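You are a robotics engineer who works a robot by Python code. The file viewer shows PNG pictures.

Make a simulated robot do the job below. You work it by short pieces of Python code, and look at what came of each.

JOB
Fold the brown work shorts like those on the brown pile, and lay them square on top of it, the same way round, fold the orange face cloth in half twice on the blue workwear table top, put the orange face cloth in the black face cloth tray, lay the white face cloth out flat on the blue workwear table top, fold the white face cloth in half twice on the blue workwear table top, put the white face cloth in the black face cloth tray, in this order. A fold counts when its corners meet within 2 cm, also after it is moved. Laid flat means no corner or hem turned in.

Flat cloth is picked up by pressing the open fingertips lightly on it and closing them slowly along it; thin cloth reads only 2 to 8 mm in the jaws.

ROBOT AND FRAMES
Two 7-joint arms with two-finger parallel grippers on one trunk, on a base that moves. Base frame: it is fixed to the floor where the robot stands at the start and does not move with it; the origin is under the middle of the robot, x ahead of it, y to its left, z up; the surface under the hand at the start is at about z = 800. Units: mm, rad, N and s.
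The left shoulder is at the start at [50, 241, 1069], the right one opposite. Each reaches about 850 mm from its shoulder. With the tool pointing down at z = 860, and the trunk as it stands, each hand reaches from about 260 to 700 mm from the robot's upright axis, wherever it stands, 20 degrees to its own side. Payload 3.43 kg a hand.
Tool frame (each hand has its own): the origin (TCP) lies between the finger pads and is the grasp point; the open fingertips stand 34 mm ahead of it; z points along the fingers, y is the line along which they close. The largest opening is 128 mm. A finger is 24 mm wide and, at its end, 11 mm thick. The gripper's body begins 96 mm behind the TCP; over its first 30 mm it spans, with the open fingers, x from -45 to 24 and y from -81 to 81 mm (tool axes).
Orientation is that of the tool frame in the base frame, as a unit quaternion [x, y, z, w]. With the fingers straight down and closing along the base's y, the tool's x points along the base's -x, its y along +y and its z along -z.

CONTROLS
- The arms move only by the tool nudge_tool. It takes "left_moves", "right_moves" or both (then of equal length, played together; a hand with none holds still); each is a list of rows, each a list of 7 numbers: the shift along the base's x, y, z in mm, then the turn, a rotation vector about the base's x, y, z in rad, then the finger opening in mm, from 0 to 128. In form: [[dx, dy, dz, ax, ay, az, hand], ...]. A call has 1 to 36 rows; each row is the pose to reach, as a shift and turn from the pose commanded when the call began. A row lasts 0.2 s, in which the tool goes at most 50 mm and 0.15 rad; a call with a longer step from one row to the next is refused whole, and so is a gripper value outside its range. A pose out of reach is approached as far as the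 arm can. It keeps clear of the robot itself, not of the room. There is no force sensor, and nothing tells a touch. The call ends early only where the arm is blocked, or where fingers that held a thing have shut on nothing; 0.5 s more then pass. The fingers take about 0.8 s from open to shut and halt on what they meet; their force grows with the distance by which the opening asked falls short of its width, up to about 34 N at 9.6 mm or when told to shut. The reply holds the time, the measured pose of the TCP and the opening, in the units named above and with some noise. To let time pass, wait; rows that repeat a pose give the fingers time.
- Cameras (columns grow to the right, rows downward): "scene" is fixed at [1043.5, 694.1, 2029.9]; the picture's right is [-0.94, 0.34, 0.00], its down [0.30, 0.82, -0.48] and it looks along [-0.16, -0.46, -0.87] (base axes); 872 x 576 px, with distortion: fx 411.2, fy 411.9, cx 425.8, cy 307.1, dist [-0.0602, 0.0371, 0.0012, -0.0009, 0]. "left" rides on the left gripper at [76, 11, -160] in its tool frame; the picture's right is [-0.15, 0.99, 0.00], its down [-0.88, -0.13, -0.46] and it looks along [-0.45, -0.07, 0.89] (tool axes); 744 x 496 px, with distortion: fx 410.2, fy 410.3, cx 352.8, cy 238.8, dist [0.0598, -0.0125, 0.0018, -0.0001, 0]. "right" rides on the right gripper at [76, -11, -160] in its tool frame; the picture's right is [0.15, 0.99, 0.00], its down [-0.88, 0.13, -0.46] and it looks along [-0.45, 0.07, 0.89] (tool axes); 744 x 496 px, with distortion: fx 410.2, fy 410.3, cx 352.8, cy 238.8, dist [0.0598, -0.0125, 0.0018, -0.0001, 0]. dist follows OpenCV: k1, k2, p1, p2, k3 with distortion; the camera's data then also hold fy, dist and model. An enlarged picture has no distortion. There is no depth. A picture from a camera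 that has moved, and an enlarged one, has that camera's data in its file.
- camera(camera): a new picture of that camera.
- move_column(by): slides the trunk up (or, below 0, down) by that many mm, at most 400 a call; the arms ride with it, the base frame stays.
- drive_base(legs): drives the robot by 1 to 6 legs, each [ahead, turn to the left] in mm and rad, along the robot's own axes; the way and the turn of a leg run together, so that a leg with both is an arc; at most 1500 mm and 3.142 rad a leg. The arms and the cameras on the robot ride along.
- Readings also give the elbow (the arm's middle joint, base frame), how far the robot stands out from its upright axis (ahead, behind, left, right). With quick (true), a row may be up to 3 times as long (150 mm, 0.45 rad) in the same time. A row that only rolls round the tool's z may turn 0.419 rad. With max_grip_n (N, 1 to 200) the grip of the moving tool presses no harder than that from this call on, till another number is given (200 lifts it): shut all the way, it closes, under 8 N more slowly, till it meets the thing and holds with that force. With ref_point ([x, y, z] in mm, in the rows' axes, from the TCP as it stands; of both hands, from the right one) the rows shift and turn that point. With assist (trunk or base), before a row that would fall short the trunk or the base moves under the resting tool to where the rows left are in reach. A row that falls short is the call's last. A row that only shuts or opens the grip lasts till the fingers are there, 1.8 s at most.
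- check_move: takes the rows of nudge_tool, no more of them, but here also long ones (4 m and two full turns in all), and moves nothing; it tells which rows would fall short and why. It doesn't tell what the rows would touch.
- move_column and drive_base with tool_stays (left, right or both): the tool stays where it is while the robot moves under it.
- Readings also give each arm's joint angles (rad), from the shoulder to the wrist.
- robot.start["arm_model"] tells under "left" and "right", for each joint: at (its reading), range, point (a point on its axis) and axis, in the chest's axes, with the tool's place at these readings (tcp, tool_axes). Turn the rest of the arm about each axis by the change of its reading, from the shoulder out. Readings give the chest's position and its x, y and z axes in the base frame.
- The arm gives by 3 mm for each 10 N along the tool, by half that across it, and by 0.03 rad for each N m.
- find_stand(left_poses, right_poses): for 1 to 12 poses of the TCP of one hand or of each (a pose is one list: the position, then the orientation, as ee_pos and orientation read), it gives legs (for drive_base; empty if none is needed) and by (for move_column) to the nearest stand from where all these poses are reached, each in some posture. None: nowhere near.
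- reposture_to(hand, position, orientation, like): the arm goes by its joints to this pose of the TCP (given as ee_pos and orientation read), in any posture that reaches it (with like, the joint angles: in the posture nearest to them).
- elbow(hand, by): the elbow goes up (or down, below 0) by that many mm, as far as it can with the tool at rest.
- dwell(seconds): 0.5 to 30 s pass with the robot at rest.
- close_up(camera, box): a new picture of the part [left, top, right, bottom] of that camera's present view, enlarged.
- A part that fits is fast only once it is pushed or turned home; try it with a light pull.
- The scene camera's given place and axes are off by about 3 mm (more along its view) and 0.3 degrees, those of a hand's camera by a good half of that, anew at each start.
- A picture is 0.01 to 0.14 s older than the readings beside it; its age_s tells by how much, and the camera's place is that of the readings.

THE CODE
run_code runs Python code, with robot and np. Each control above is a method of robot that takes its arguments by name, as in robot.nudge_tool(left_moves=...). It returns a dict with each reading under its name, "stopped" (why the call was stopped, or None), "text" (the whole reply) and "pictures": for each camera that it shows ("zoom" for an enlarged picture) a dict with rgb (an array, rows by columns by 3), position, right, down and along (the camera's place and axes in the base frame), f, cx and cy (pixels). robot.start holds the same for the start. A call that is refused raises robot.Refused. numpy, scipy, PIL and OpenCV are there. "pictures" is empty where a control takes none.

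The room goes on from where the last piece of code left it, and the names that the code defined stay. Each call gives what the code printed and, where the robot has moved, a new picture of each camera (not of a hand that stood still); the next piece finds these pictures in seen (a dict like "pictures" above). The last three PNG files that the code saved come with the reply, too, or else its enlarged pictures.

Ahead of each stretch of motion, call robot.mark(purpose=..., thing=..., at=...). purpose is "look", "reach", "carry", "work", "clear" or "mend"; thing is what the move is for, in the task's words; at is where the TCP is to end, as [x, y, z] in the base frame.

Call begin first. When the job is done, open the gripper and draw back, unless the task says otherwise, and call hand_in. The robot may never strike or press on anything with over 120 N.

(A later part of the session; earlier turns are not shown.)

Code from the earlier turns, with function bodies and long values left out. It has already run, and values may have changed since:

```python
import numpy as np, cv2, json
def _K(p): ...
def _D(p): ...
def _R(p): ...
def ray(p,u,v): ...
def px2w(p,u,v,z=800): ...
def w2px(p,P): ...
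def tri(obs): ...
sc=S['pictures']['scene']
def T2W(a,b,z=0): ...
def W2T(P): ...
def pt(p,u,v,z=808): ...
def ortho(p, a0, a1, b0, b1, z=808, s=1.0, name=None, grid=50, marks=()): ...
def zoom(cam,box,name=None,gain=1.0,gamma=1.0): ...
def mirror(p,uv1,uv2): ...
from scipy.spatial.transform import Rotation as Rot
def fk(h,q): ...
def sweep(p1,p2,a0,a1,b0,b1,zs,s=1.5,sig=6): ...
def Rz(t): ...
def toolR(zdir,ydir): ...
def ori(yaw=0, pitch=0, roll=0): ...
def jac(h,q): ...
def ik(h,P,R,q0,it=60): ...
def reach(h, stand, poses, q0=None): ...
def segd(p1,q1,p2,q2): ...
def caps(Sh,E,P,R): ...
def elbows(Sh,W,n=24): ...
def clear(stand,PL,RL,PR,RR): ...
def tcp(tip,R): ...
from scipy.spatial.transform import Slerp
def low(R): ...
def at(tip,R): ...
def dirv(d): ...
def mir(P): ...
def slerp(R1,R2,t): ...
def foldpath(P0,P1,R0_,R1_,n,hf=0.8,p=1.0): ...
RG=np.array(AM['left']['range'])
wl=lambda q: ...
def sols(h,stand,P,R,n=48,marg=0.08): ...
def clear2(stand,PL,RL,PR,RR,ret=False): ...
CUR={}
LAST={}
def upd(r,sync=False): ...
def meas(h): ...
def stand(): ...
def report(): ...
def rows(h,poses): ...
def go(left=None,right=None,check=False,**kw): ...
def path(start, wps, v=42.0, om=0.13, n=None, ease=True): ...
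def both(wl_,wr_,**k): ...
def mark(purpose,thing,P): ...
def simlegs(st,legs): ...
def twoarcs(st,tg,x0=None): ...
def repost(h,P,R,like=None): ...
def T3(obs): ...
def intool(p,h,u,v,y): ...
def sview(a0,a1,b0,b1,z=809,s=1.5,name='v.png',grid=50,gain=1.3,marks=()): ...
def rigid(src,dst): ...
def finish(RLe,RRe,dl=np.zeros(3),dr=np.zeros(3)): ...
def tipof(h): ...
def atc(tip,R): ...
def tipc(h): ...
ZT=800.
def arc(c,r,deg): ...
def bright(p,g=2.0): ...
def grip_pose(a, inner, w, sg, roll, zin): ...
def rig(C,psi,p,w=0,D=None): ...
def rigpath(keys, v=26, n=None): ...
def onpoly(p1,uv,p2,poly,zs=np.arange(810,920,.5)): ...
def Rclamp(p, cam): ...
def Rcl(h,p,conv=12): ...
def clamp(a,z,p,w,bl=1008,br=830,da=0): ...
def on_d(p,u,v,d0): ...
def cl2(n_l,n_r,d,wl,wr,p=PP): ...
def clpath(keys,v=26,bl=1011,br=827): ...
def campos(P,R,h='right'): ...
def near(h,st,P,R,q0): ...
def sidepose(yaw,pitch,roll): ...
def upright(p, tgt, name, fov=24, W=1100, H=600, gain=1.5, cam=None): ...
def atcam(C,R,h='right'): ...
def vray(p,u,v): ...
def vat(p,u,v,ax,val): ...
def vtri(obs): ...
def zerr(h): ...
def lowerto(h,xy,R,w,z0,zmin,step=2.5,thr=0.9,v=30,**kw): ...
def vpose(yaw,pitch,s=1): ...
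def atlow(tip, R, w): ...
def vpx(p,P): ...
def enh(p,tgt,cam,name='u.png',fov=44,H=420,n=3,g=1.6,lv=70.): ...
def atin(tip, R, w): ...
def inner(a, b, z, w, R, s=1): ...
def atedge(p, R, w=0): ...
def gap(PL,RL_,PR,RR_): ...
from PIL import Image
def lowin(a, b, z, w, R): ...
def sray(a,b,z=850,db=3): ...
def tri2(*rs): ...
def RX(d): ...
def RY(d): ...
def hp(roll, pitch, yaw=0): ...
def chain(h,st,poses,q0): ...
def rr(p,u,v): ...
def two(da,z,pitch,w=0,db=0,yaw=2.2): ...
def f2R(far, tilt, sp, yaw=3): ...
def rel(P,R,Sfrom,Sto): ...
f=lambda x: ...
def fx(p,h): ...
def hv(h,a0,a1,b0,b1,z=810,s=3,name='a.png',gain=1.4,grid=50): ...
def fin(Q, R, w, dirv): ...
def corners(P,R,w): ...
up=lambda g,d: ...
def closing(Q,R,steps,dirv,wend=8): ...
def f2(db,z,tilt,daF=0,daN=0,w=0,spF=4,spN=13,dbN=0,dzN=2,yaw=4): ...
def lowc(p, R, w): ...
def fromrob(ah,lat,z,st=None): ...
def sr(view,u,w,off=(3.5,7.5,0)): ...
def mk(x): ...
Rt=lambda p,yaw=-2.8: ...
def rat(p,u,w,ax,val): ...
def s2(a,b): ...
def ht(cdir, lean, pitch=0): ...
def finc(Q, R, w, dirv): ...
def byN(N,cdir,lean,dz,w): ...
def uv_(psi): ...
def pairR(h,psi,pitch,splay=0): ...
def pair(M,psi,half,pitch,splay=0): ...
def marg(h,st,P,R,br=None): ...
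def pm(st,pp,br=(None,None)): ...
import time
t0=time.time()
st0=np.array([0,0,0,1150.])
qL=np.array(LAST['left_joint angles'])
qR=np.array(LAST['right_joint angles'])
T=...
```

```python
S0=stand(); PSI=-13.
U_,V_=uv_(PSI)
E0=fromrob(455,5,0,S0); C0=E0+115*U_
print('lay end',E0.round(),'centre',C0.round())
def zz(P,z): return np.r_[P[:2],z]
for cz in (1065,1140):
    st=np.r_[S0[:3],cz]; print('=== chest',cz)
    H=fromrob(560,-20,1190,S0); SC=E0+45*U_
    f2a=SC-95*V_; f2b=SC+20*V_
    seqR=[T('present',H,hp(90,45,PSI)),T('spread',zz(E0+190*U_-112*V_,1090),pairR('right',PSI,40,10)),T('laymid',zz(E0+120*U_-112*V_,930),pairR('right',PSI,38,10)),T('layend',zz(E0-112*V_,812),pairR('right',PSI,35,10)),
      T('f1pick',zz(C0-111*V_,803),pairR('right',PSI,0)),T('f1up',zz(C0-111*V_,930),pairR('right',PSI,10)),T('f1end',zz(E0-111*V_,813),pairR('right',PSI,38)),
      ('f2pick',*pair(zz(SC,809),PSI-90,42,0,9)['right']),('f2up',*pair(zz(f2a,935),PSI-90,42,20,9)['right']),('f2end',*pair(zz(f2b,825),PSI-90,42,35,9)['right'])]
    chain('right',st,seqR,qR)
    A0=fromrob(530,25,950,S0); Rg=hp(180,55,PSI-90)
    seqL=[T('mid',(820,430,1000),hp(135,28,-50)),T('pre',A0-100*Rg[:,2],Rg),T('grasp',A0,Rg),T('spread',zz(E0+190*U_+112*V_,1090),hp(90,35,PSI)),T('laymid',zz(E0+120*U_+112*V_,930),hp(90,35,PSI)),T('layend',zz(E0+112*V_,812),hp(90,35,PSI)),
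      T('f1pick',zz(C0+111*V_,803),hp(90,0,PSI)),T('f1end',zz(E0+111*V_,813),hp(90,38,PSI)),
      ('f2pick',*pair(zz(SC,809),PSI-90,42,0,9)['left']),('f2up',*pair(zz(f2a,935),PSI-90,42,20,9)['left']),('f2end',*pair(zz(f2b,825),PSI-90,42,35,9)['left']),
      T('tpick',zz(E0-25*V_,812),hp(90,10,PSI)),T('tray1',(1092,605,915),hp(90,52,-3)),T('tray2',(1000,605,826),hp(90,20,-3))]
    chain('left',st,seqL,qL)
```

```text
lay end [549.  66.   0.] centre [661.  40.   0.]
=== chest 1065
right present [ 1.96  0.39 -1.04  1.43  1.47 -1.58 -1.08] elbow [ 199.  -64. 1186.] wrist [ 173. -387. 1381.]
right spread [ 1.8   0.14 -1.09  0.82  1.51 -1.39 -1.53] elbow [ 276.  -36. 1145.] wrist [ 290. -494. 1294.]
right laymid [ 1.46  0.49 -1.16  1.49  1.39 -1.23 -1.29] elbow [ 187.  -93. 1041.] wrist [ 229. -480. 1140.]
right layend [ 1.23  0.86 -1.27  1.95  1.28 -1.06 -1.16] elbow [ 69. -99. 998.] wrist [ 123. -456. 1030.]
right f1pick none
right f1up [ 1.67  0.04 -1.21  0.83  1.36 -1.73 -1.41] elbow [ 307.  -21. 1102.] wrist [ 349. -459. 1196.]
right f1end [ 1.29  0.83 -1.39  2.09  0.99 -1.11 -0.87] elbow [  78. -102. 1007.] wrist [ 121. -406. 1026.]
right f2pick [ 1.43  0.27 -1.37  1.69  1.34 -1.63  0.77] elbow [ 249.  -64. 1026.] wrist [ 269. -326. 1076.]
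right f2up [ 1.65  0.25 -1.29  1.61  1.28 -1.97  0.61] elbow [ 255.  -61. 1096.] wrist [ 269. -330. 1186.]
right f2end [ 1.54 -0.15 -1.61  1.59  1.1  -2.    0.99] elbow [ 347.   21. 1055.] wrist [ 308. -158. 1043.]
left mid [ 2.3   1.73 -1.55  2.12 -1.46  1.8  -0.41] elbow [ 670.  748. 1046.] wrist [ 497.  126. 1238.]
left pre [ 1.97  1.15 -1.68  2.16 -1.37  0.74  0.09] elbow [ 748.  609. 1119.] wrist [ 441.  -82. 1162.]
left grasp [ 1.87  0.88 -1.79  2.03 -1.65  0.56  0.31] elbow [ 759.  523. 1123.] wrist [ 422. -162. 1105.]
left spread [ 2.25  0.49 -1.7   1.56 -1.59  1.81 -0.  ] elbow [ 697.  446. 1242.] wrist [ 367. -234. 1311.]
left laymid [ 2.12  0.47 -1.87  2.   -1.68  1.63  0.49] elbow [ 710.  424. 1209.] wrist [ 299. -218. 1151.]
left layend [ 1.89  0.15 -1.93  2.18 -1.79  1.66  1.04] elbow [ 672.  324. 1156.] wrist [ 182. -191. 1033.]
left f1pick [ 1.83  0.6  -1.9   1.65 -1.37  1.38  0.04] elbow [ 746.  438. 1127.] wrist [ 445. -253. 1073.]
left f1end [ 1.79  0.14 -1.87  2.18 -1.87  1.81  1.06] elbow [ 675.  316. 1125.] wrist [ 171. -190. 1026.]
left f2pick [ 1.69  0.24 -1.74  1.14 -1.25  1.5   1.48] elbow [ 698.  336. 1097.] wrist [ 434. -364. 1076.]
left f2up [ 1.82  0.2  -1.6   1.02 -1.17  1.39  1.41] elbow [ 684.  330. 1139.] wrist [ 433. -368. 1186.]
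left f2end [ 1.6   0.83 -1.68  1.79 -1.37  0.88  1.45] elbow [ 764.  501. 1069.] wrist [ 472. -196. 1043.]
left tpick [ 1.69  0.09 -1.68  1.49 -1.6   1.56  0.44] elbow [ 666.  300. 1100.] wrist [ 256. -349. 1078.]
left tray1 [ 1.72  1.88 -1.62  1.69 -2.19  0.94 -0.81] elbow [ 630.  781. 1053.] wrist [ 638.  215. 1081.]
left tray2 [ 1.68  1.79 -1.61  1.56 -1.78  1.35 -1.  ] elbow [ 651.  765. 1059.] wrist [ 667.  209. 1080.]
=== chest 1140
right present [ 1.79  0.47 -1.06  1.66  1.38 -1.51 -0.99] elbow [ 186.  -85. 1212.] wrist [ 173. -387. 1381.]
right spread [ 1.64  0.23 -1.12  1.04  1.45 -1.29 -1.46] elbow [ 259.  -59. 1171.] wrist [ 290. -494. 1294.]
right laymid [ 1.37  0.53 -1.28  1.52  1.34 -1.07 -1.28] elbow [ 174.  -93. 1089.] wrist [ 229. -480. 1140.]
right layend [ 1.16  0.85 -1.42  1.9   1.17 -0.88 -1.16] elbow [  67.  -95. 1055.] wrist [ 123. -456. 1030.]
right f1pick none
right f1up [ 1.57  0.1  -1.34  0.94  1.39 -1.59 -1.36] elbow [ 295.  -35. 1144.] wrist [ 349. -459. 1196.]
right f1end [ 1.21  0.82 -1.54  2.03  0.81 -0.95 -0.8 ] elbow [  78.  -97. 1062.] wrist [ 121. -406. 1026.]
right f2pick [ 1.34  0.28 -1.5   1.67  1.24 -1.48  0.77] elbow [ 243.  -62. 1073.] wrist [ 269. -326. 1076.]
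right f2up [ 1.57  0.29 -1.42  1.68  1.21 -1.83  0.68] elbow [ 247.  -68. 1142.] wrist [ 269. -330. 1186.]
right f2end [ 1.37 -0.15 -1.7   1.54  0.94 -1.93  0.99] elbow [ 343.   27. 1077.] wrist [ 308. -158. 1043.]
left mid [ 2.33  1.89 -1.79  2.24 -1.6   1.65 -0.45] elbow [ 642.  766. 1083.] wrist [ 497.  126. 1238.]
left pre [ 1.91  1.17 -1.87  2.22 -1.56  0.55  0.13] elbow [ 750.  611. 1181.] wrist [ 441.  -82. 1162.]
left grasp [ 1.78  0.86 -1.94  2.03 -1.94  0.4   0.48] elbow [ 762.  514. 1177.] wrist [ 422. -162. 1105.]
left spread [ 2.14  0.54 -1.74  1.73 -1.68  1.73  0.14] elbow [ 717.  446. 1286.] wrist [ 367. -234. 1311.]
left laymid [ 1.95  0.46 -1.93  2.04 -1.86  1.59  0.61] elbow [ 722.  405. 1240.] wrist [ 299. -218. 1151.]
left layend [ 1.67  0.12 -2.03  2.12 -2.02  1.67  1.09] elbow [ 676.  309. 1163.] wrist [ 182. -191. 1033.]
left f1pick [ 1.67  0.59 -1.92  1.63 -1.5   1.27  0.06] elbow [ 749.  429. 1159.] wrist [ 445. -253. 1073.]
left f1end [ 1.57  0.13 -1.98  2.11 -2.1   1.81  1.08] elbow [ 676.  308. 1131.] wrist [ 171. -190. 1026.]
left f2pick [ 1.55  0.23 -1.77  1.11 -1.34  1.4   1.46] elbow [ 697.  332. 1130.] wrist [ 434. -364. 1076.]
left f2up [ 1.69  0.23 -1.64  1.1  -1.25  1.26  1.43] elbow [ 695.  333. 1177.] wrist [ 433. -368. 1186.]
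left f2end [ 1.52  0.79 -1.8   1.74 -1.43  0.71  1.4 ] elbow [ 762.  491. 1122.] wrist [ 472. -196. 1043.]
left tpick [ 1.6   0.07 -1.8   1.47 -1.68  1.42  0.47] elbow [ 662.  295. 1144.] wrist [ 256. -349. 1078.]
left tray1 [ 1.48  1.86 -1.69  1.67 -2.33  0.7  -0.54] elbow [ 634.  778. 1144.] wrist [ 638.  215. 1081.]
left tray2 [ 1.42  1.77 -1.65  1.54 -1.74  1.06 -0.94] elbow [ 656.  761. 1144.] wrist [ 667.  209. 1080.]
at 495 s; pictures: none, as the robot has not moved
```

```python
H=np.array([655,-10,1188.]); Rr=hp(90,45,PSI); Rg=hp(180,55,PSI-90)
wr=[(atc(H,Rr),Rr,0)]
Rm=hp(135,28,-50)
wl_=[(atc((835,450,1010),Rm),Rm,62),(atc((672,185,1020),Rg),Rg,56)]
pl,pr_=both(wl_,wr,v=42)
print(len(pl),min(gap(a[0],a[1],b[0],b[1]) for a,b in zip(pl,pr_)))
t=robot.check_move(left_moves=rows('left',pl),right_moves=rows('right',pr_))['text'];print(t[:400])
if 'every row' in t:
    mark('reach','white face cloth',wl_[-1][0])
    r=go(left=pl,right=pr_,max_grip_n=18); report()
    v1=upright(sc,(650,0,1020),'v.png',fov=16,W=800,H=900,gain=1.3,cam='scene')
```

```text
17 260.4846125995967
every row is in reach
stopped: None | stand [ 241.1  401.2  -48.1 1065.6] t 498.8
left tip [ 673.  192. 1010.] err [-0.6  0.3 -0.2] rot [ 0.004 -0.     0.002] w 57.3 q [ 2.04  1.44 -1.66  2.19 -1.12  0.89 -0.21]
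right tip [ 654.9  -10.  1188.1] err [-0.1 -0.   0.1] rot [ 0.001 -0.006  0.004] w 2.7 q [ 2.    0.24 -1.12  1.26  1.45 -1.5  -1.09]
at 499 s; pictures: scene, right, left, v.png
```

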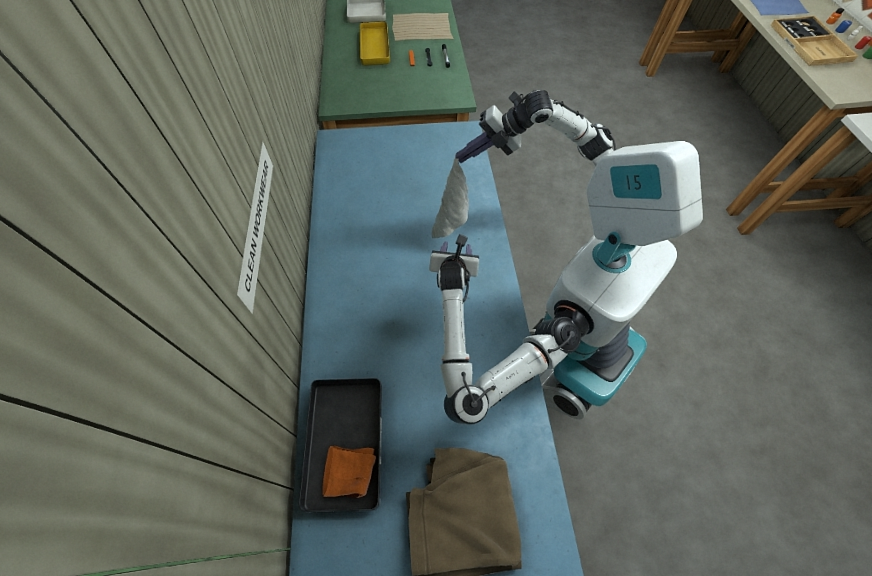

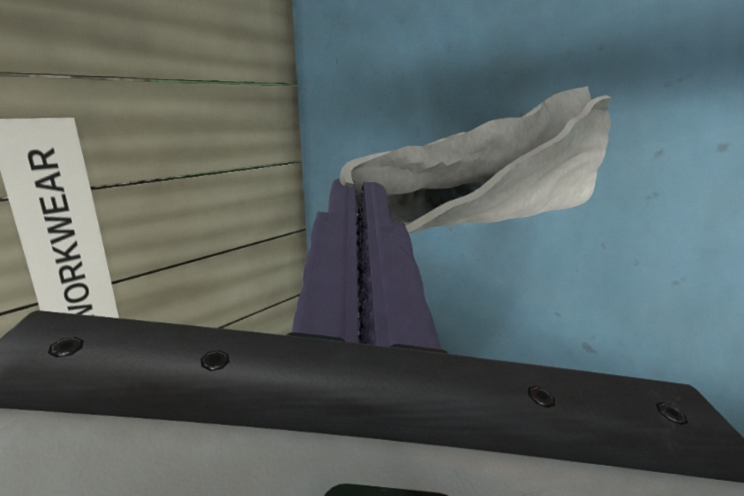

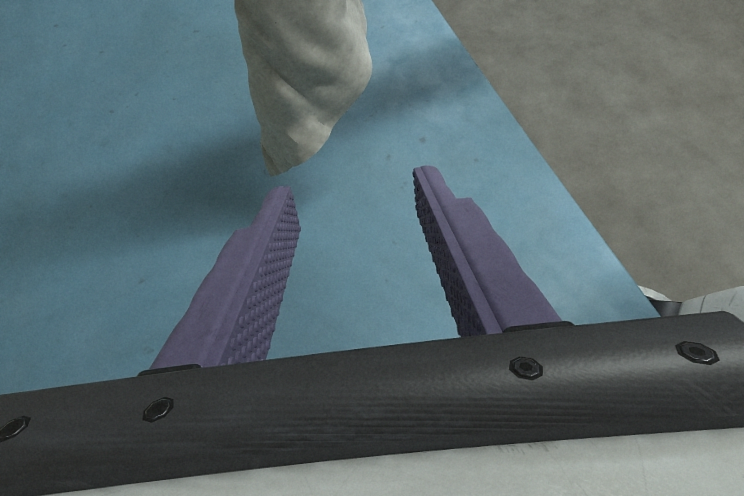

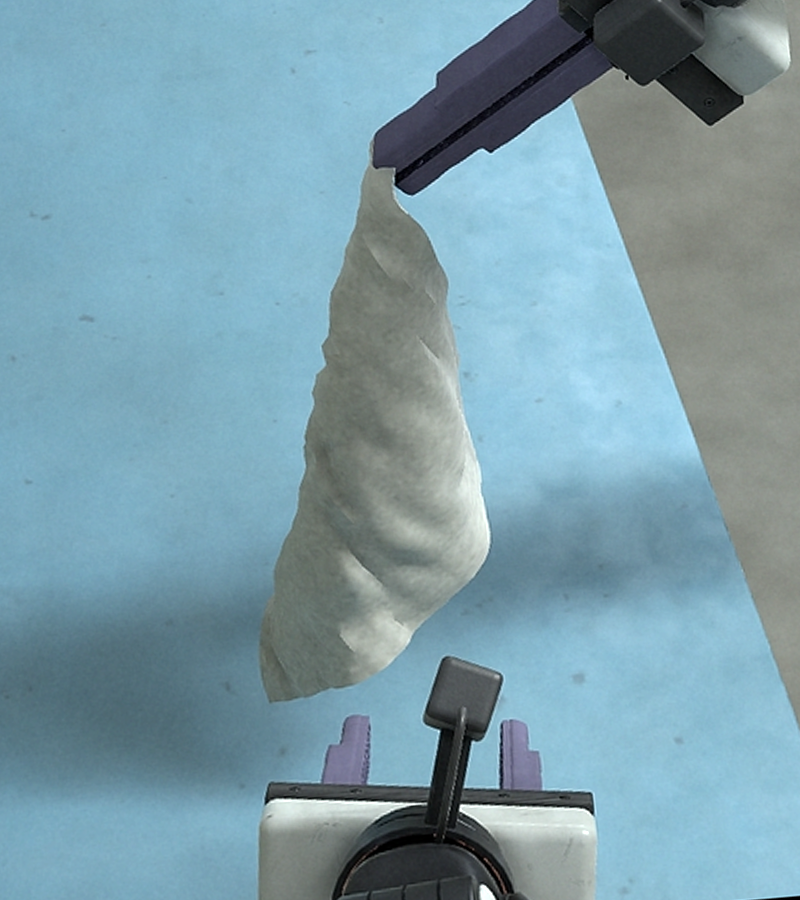

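```python
zr=zoom('right',[320,30,660,260],'a.png',gain=1.2)
zl=zoom('left',[180,0,480,200],'b.png',gain=1.4)
v1=upright(sc,(650,0,1020),'v.png',fov=16,W=800,H=900,gain=1.3,cam='scene')
print(zr['rgb'].shape,zl['rgb'].shape, W2T(zr['position']),W2T(zl['position']))
```

```text
(500, 744, 3) (500, 744, 3) [ 511.5587369   -54.97198103 1331.6       ] [ 685.89397099  299.73566782 1193.7       ]
at 503 s; pictures: a.png, b.png, v.png
```

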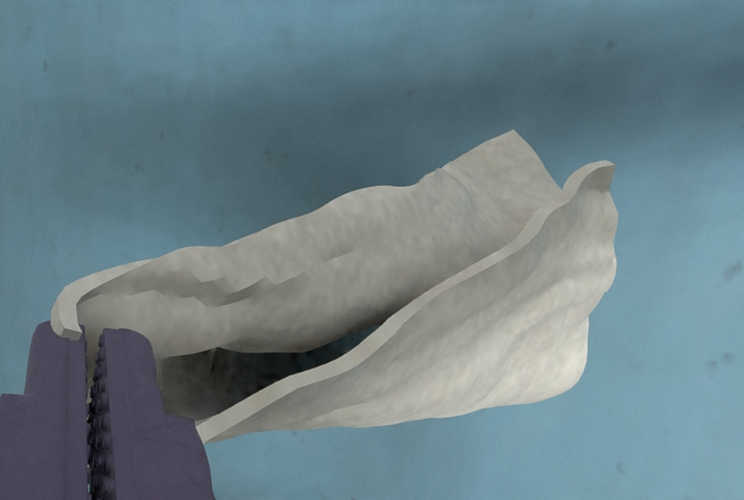

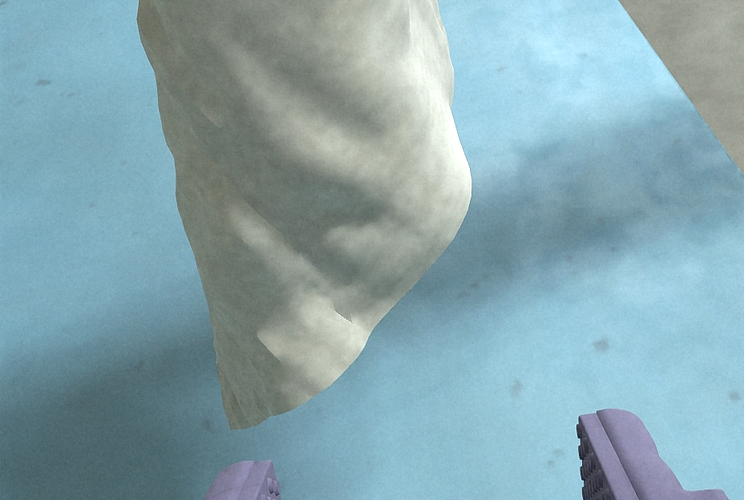

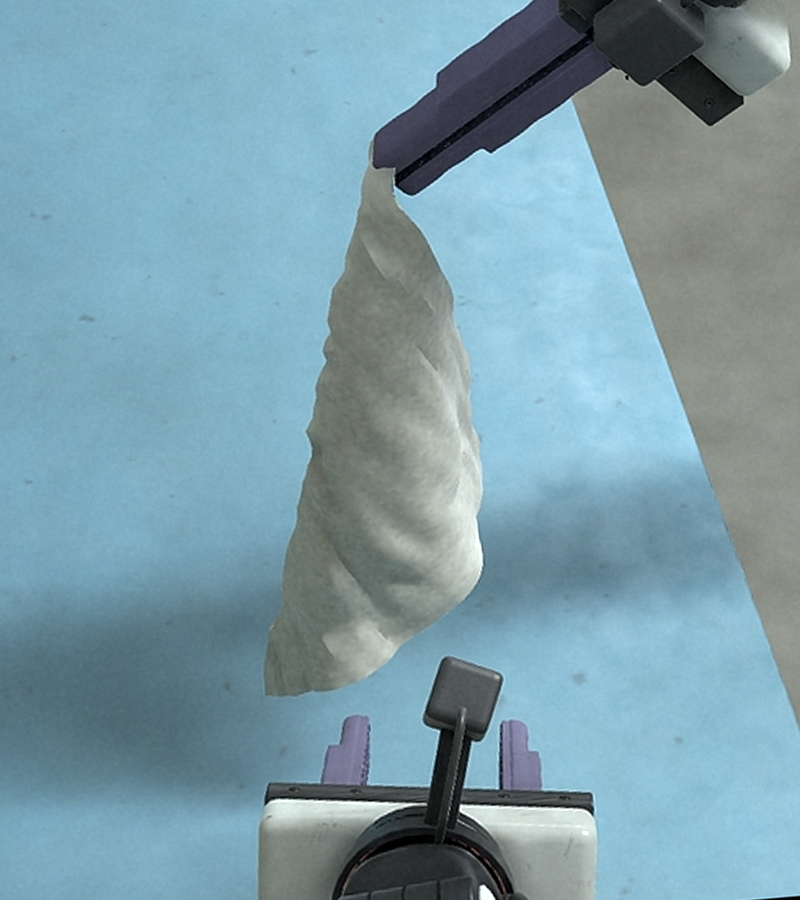

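```python
G=np.array([655,-10,1188.])
def ondist(p,u,v,G,L):
    o,d=rr(p,u,v); d=d/np.linalg.norm(d); b=d@(o-G); c=(o-G)@(o-G)-L*L; return (o+d*(-b+np.sqrt(b*b-c))).round(0)
for nm,(u,v) in dict(A=(612,168),B=(513,130),Afold=(585,380)).items():
    print(nm,[ondist(zr,u,v,G,L) for L in (240,255,270)])
print(tri2(rr(zl,230,428),sr(v1,266,693,(2,5,0))))
print(tri2(rr(zl,470,195),sr(v1,483,565,(2,5,0))))
```

```text
A [array([615., -49., 955.]), array([619., -49., 939.]), array([624., -49., 923.])]
B [array([651., -63., 954.]), array([657., -63., 939.]), array([663., -64., 924.])]
Afold [array([612.,  29., 955.]), array([616.,  32., 939.]), array([620.,  35., 924.])]
(array([725.6,  15.7, 858.9]), [1.1, 1.1])
(array([609.2,   4.9, 925.5]), [0.7, 0.7])
at 503 s; pictures: none, as the robot has not moved
```

```python
H=np.array([650,-10,1188.])
wr=[(atc(H,hp(r_,p_,PSI)),hp(r_,p_,PSI),0) for r_,p_ in ((40,43),(-10,41),(-62,39))]
pr_=path(CUR['right'],wr,v=40,om=.2) if False else None
def pathq(start,wps,n):
    pts=[start]+list(wps); s=np.arange(len(pts)); sl=Slerp(s,Rot.from_matrix([p[1] for p in pts]))
    t=np.arange(1,n+1)/n; u=(.5*t+.5*t*t*(3-2*t))*s[-1]
    return [(np.array([np.interp(k,s,[p[0][i] for p in pts]) for i in range(3)]),sl(k).as_matrix(),float(np.interp(k,s,[p[2] for p in pts]))) for k in u]
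pr_=path(CUR['right'],wr)
print(len(pr_))
t=robot.check_move(right_moves=rows('right',pr_))['text'];print(t[:400])
if 'every row' in t:
    mark('mend','white face cloth',wr[-1][0])
    r=go(right=pr_,max_grip_n=18); report()
    zl=robot.camera(camera='left')['pictures']['left']; Image.fromarray(zl['rgb']).save('b.png')
    v1=upright(sc,(650,0,1020),'v.png',fov=16,W=800,H=900,gain=1.3,cam='scene')
```

```text
24
every row is in reach
stopped: None | stand [ 241.1  401.2  -48.1 1065.8] t 507.9
left tip [ 673.2  192.1 1010.1] err [-0.4  0.4 -0.1] rot [ 0.004 -0.001  0.001] w 57.3 q [ 2.04  1.44 -1.66  2.19 -1.12  0.9  -0.22]
right tip [ 648.5    1.2 1184. ] err [ 0.4 -0.1 -0.4] rot [-0.    -0.002  0.   ] w 2.7 q [ 2.    0.14 -1.04  1.1   1.42 -1.65  1.48]
at 509 s; pictures: scene, right, b.png, v.png
```

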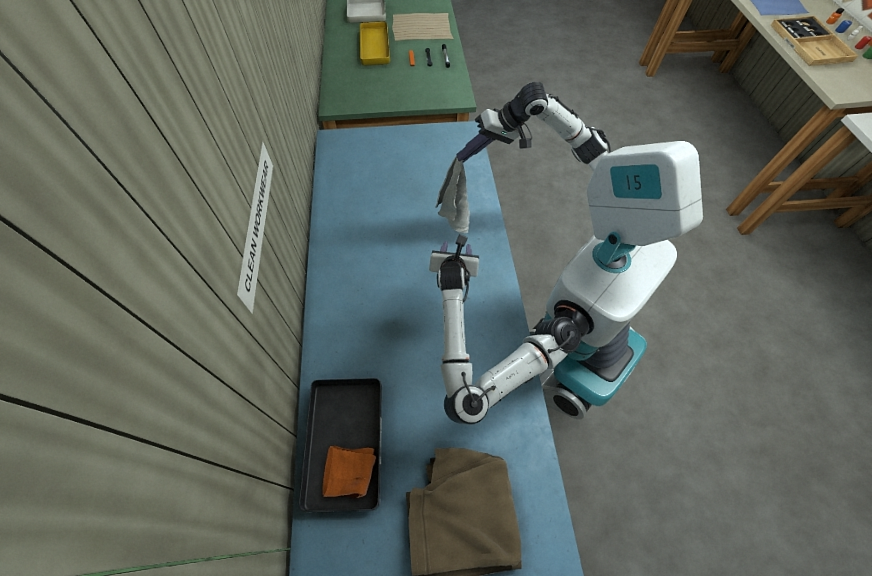

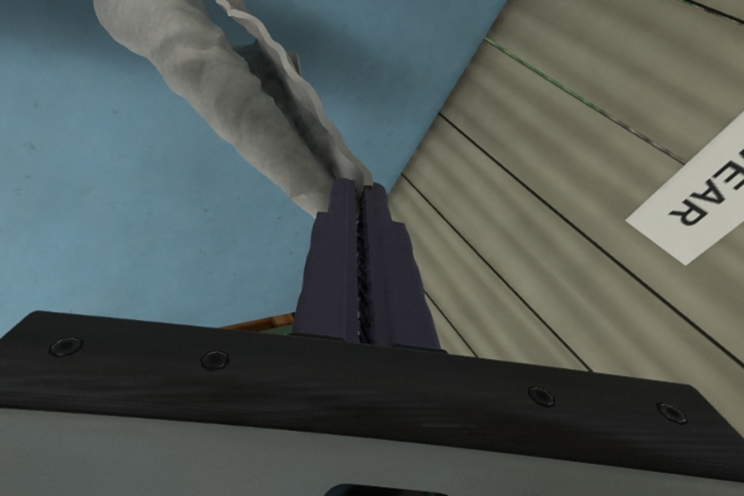

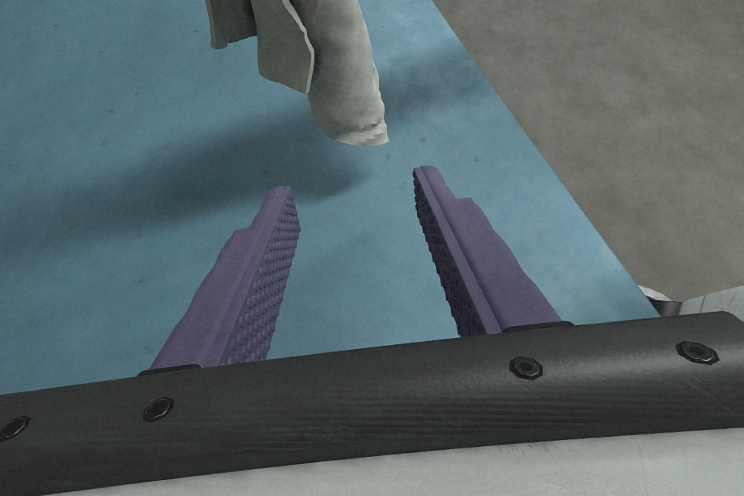

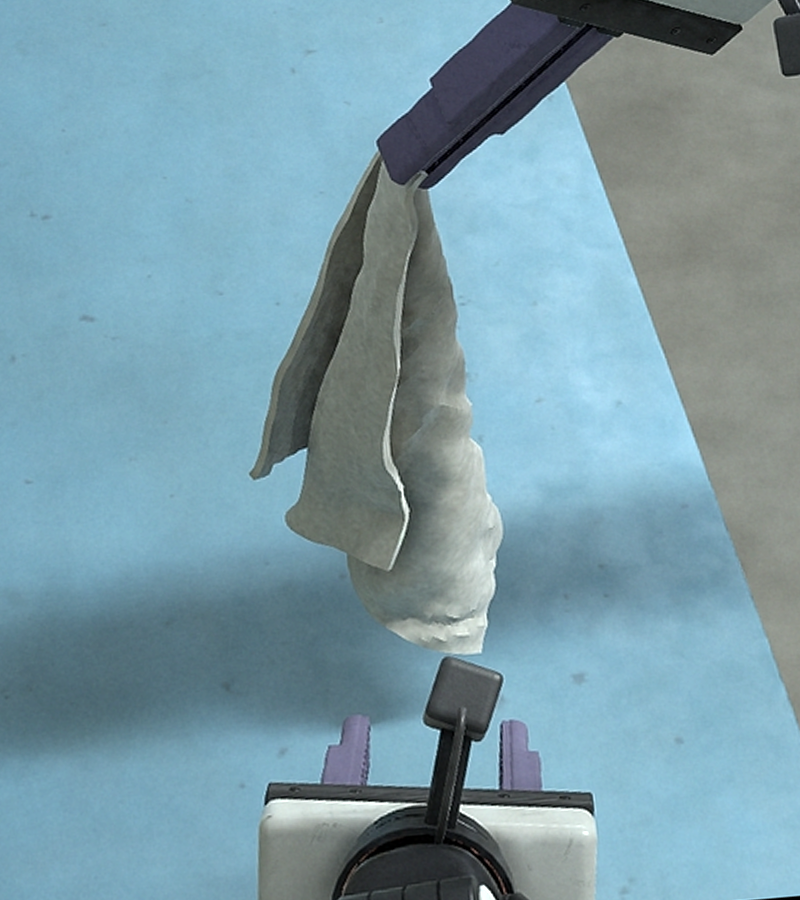

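```python
zl=zoom('left',[180,0,420,160],'b.png',gain=1.5)
v1=upright(sc,(650,0,1020),'v.png',fov=16,W=800,H=900,gain=1.3,cam='scene')
```

```text
at 512 s; pictures: b.png, v.png
```

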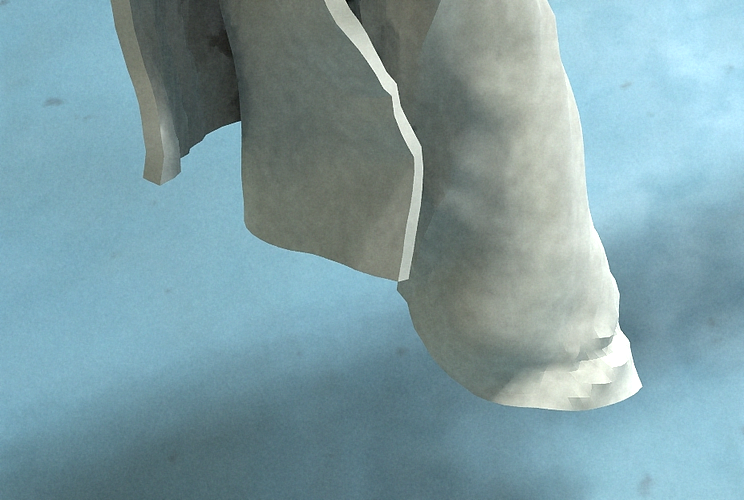

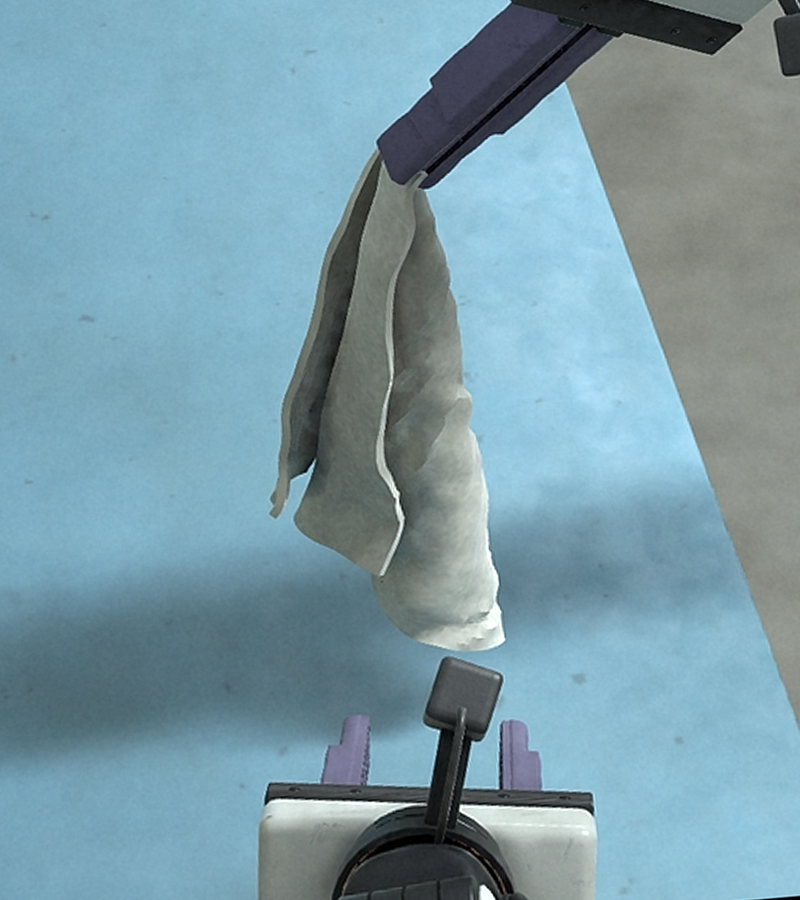

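```python
zl=fx(zl,'left')
off=(2.5,6,0)
for nm,a_,b_ in (('B',(404,281),(384,575)),('kink',(418,150),(402,520)),('kink2',(395,95),(397,495)),('fold',(245,228),(295,520)),('A',(160,183),(276,518)),('bottom',(641,387),(504,642))):
    print(nm,tri2(rr(zl,*a_),sr(v1,*b_,off)))
zl2=zoom('left',[180,0,420,160],'b.png',gain=1.5)
v2=upright(sc,(650,0,1020),'v.png',fov=16,W=800,H=900,gain=1.3,cam='scene')
print(LAST['clock'])
```

```text
B (array([665.1,  22.6, 947.2]), [1.4, 1.4])
kink (array([652.9,  11.4, 974.7]), [0.4, 0.4])
kink2 (array([654.5,   5.1, 986.7]), [0.7, 0.7])
fold (array([702.1, -30.8, 937.1]), [1.9, 1.9])
A (array([716. ,  10. , 987.1]), [0.7, 0.7])
bottom (array([591.5, -13.2, 836.6]), [0.1, 0.1])
507.9
at 512 s; pictures: b.png, v.png
```

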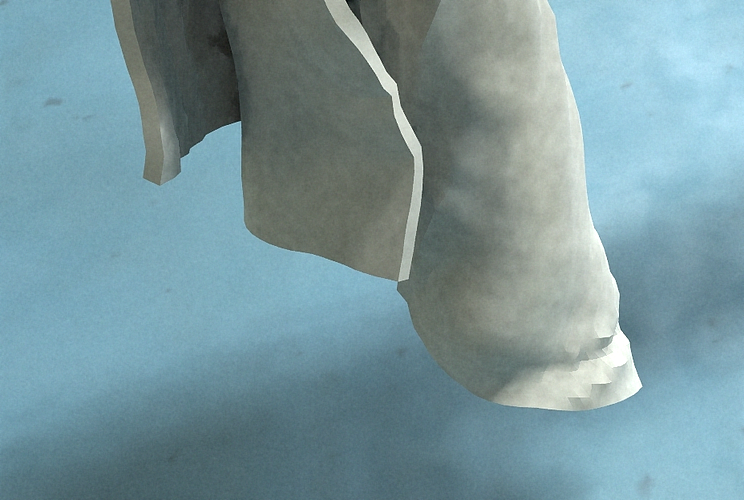

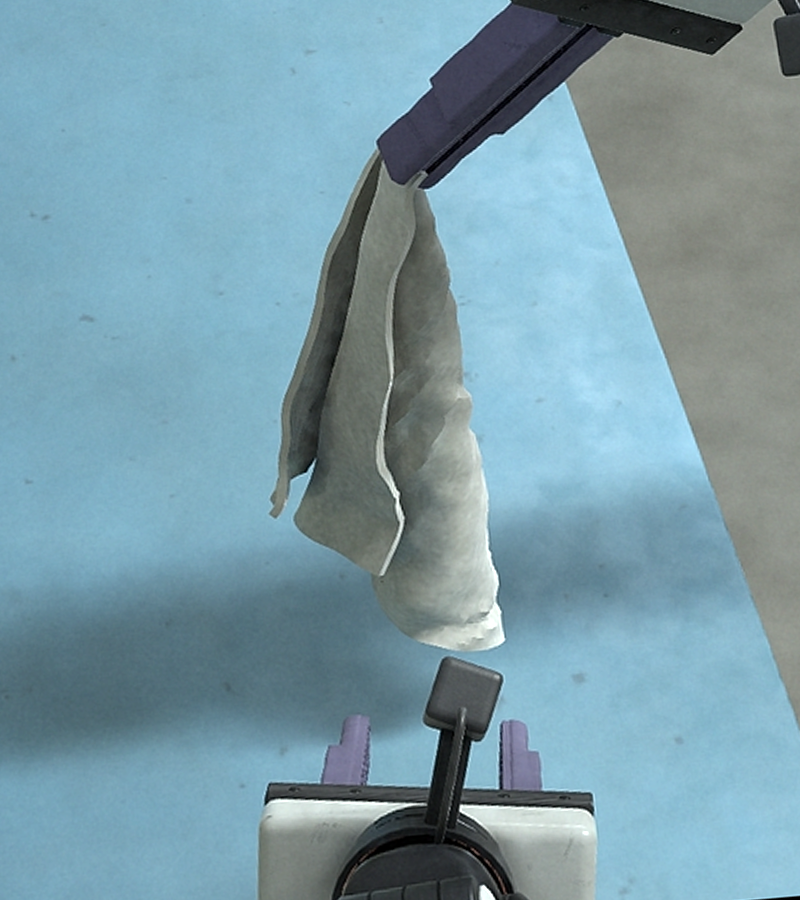

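```python
Rg=hp(180,62,-78); TG=np.array([673,-1,954.])
g=(atc(TG-62*Rg[:,2],Rg),Rg,42)
pl=path(CUR['left'],[g],v=35)
t=robot.check_move(left_moves=rows('left',pl))['text'];print(len(pl),t[:300])
if 'every row' in t:
    mark('reach','white face cloth',atc(TG,Rg))
    r=go(left=pl,max_grip_n=18); report()
    zl3=fx(zoom('left',[220,40,500,230],'b.png',gain=1.5),'left')
    v1=upright(sc,(650,0,1000),'v.png',fov=14,W=800,H=800,gain=1.3,cam='scene')
```

```text
5 every row is in reach
stopped: None | stand [ 241.1  401.2  -48.1 1065.8] t 513.1
left tip [660.7  57.7 972.5] err [ 0.3 -0.3  0. ] rot [-0.003  0.005 -0.002] w 42.4 q [ 1.84  0.96 -1.7   2.28 -2.34  0.87  1.17]
right tip [ 648.4    1.5 1184.1] err [ 0.3  0.2 -0.3] rot [ 0.001 -0.003  0.003] w 2.7 q [ 2.    0.14 -1.04  1.1   1.42 -1.65  1.48]
at 513 s; pictures: scene, left, b.png, v.png
```

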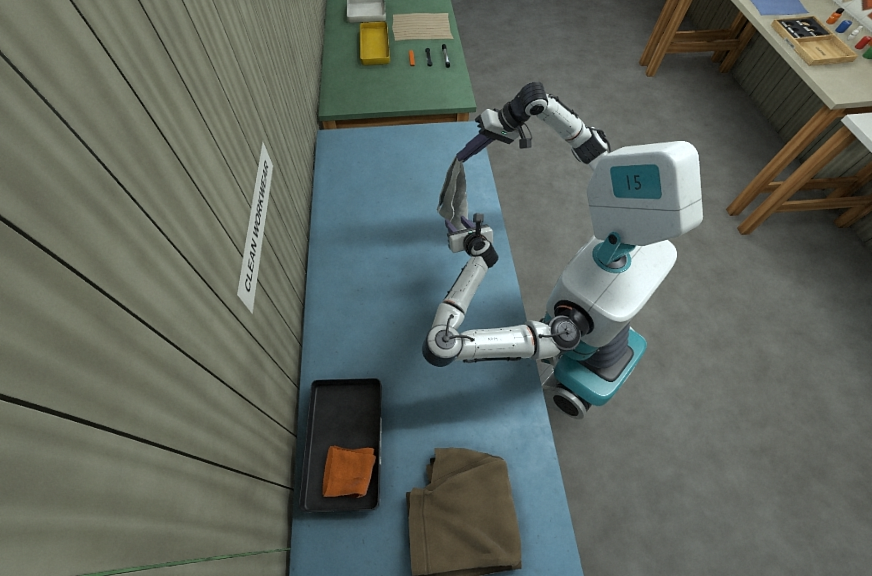

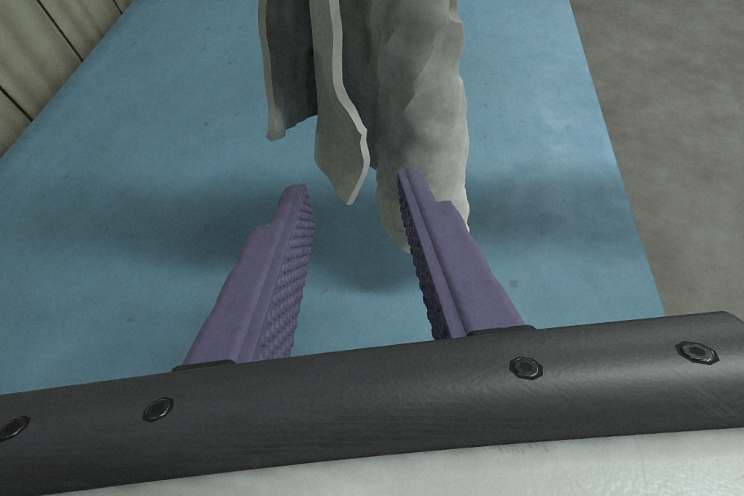

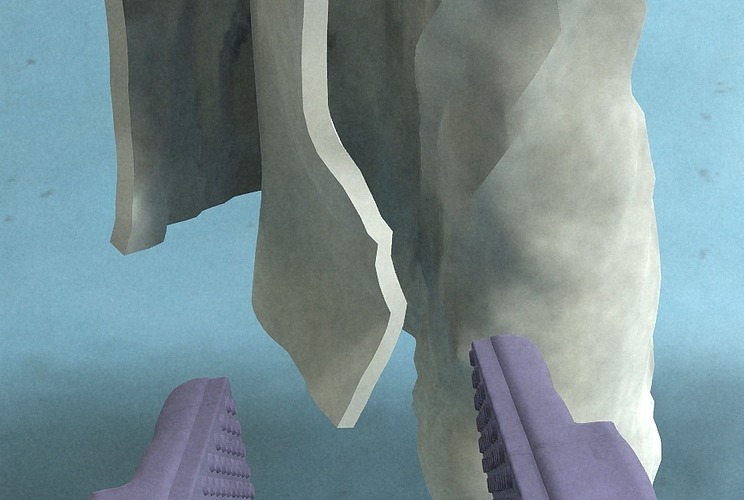

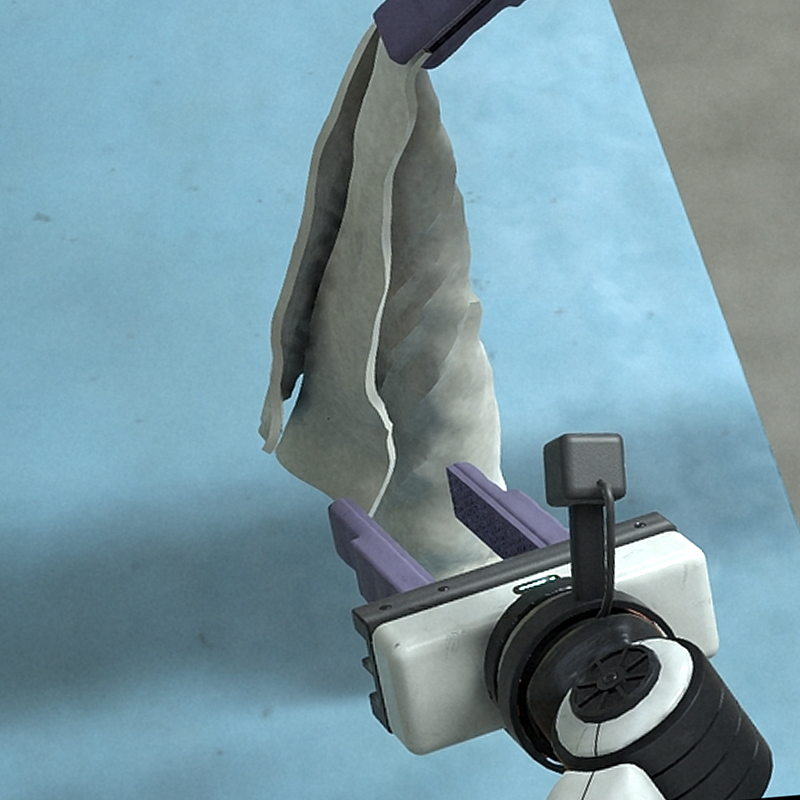

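```python
Pl,Rl,_=CUR['left']
for nm,a_,b_ in (('B',(404,281),(346,428)),('kink',(418,150),(398,308)),('kink2',(395,95),(385,240)),('fold',(245,228),(254,310)),('A',(160,183),(125,253))):
    X,e=tri2(rr(zl,*a_),rr(zl3,*b_)); print(nm,X,e,'tool',(Rl.T@(X-Pl)).round(1))
```

```text
B [667.9  37.2 960.3] [0.9, 0.9] tool [-12.5  -3.   59.1]
kink [655.5  29.3 988.3] [0.2, 0.2] tool [14.7 10.8 50.5]
kink2 [ 657.3   24.2 1000.2] [0.4, 0.4] tool [27.7 10.1 49.7]
fold [702.  -13.9 946.9] [1.7, 1.7] tool [  2.5 -25.7 115.8]
A [716.3  11.7 987.2] [0.5, 0.5] tool [ 27.7 -45.   77.4]
at 513 s; pictures: none, as the robot has not moved
```

```python
Pg=Pl+Rl@[3,-1,50]
pl=[(Pl+Rl@[1,0,18],Rl,42),(Pl+Rl@[2,-1,38],Rl,40),(Pl+Rl@[3,-1,48],Rl,34),(Pg,Rl,16),(Pg,Rl,0)]
mark('reach','white face cloth',Pg)
r=go(left=pl,max_grip_n=18); report()
zl3=fx(zoom('left',[220,40,500,260],'b.png',gain=1.5),'left')
```

```text
stopped: None | stand [ 241.1  401.2  -48.1 1065.8] t 516.4
left tip [670.7  13.4 951.7] err [-0.2 -0.3  0.1] rot [ 0.001  0.002 -0.002] w 3.4 q [ 1.79  0.83 -1.74  2.12 -2.41  0.82  1.19]
right tip [ 648.4    1.2 1184. ] err [ 0.3 -0.1 -0.4] rot [ 0.001 -0.003  0.003] w 2.7 q [ 2.    0.14 -1.04  1.1   1.42 -1.65  1.48]
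at 517 s; pictures: scene, left, b.png
```

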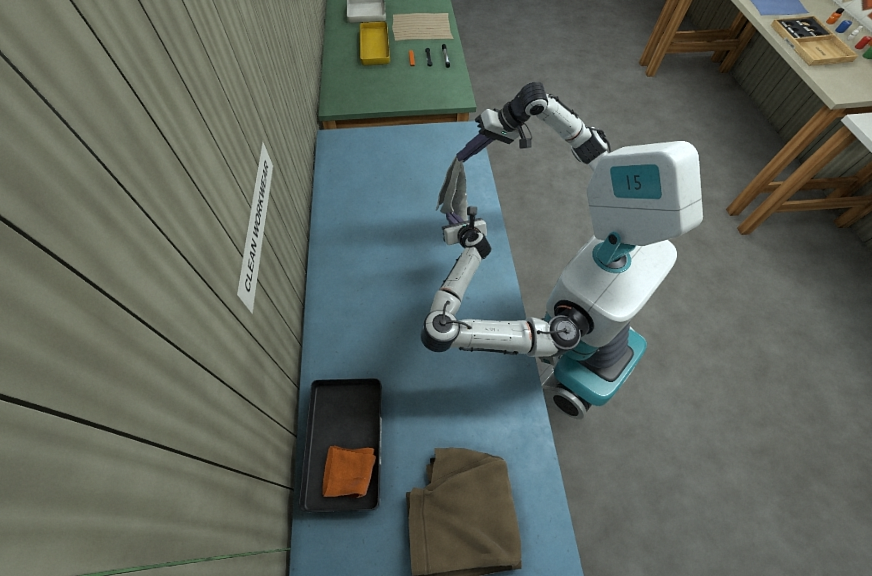

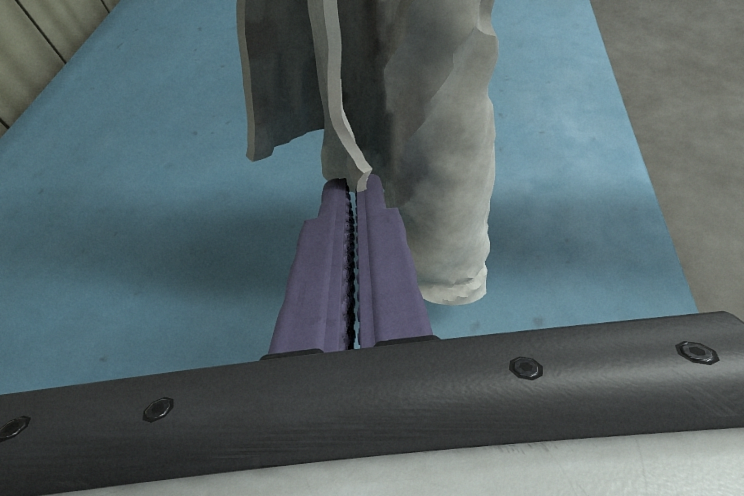

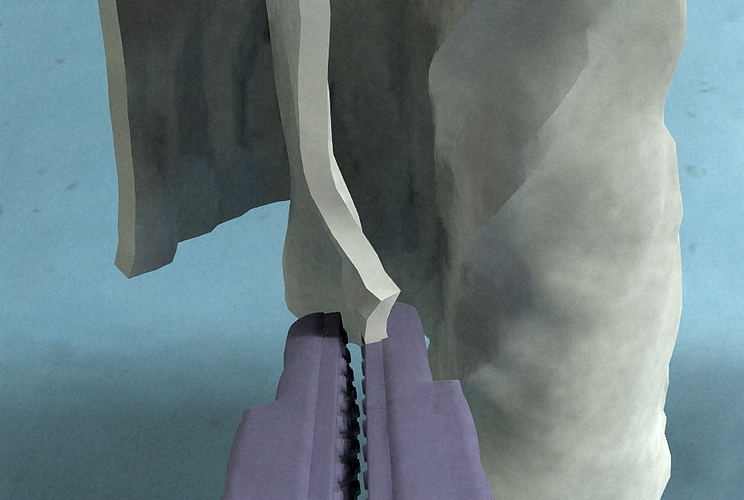

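```python
E0=np.array([527,76,0.]); 
def hR(h,pitch,splay,psi=PSI,inward=True):
    s=1 if h=='left' else -1
    roll={('left',True):90,('right',True):270,('left',False):270,('right',False):90}[(h,inward)]
    return Rz(np.radians(psi))@RY(-pitch)@RX(-s*splay)@ori(roll,0)
tl0=CUR['left'][0]+34*CUR['left'][1][:,2]; tr0=CUR['right'][0]+34*CUR['right'][1][:,2]
RL1=hR('left',35,0); RR1=hR('right',35,14)
tr1=zz(E0+185*U_-113*V_,1100); tl1=zz(E0+185*U_+113*V_,1100)
d0=(tl0-tr0); L0=np.linalg.norm(d0); d0/=L0; ang=np.arccos(d0@V_)
sL=Slerp([0,1],Rot.from_matrix([CUR['left'][1],RL1])); sR=Slerp([0,1],Rot.from_matrix([CUR['right'][1],RR1]))
N=15; pl=[];pr_=[]
for i in range(1,N+1):
    t=i/N; u=.6*t+.4*t*t*(3-2*t)
    tr=tr0+(tr1-tr0)*np.array([u,u,u**2.5]); d=(np.sin((1-u)*ang)*d0+np.sin(u*ang)*V_)/np.sin(ang); L=226+(L0-226)*(1-min(1,2.5*u))
    Ra=sL(u).as_matrix();Rb=sR(u).as_matrix()
    pl.append((atc(tr+L*d,Ra),Ra,0)); pr_.append((atc(tr,Rb),Rb,0))
print(L0,[round(gap(a[0],a[1],b[0],b[1])) for a,b in zip(pl,pr_)])
t=robot.check_move(left_moves=rows('left',pl),right_moves=rows('right',pr_))['text'];print(t[:400])
```

```text
227.52233866681112 [168, 173, 178, 184, 190, 194, 193, 184, 174, 165, 155, 146, 138, 130, 124]
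every row is in reach
at 517 s; pictures: scene
```

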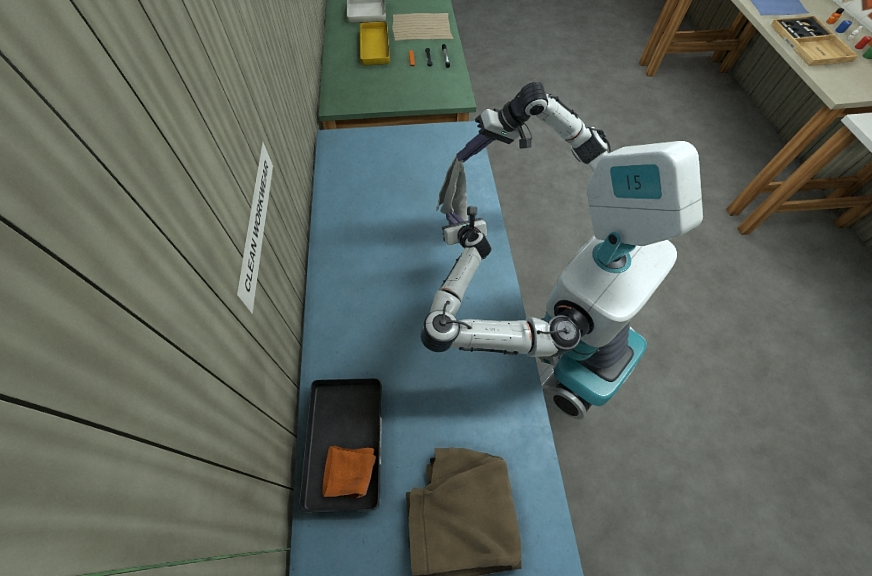

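```python
mark('work','white face cloth',pl[-1][0])
r=go(left=pl,right=pr_,max_grip_n=18); report()
v1=upright(sc,(700,30,980),'v.png',fov=20,W=900,H=900,gain=1.3,cam='scene')
```

```text
stopped: None | stand [ 241.1  401.2  -48.1 1066.9] t 520.4
left tip [ 732.4  144.5 1099.9] err [-0.3  0.  -0.1] rot [0.005 0.003 0.002] w 3.1 q [ 2.38  0.47 -1.8   1.62 -1.46  1.77  0.05]
right tip [ 681.2  -86.6 1098. ] err [0.4 0.8 0.4] rot [ 0.    -0.001  0.002] w 2.7 q [ 1.8   0.12 -0.96  0.76  1.49 -1.56  1.57]
at 521 s; pictures: scene, right, left, v.png
```

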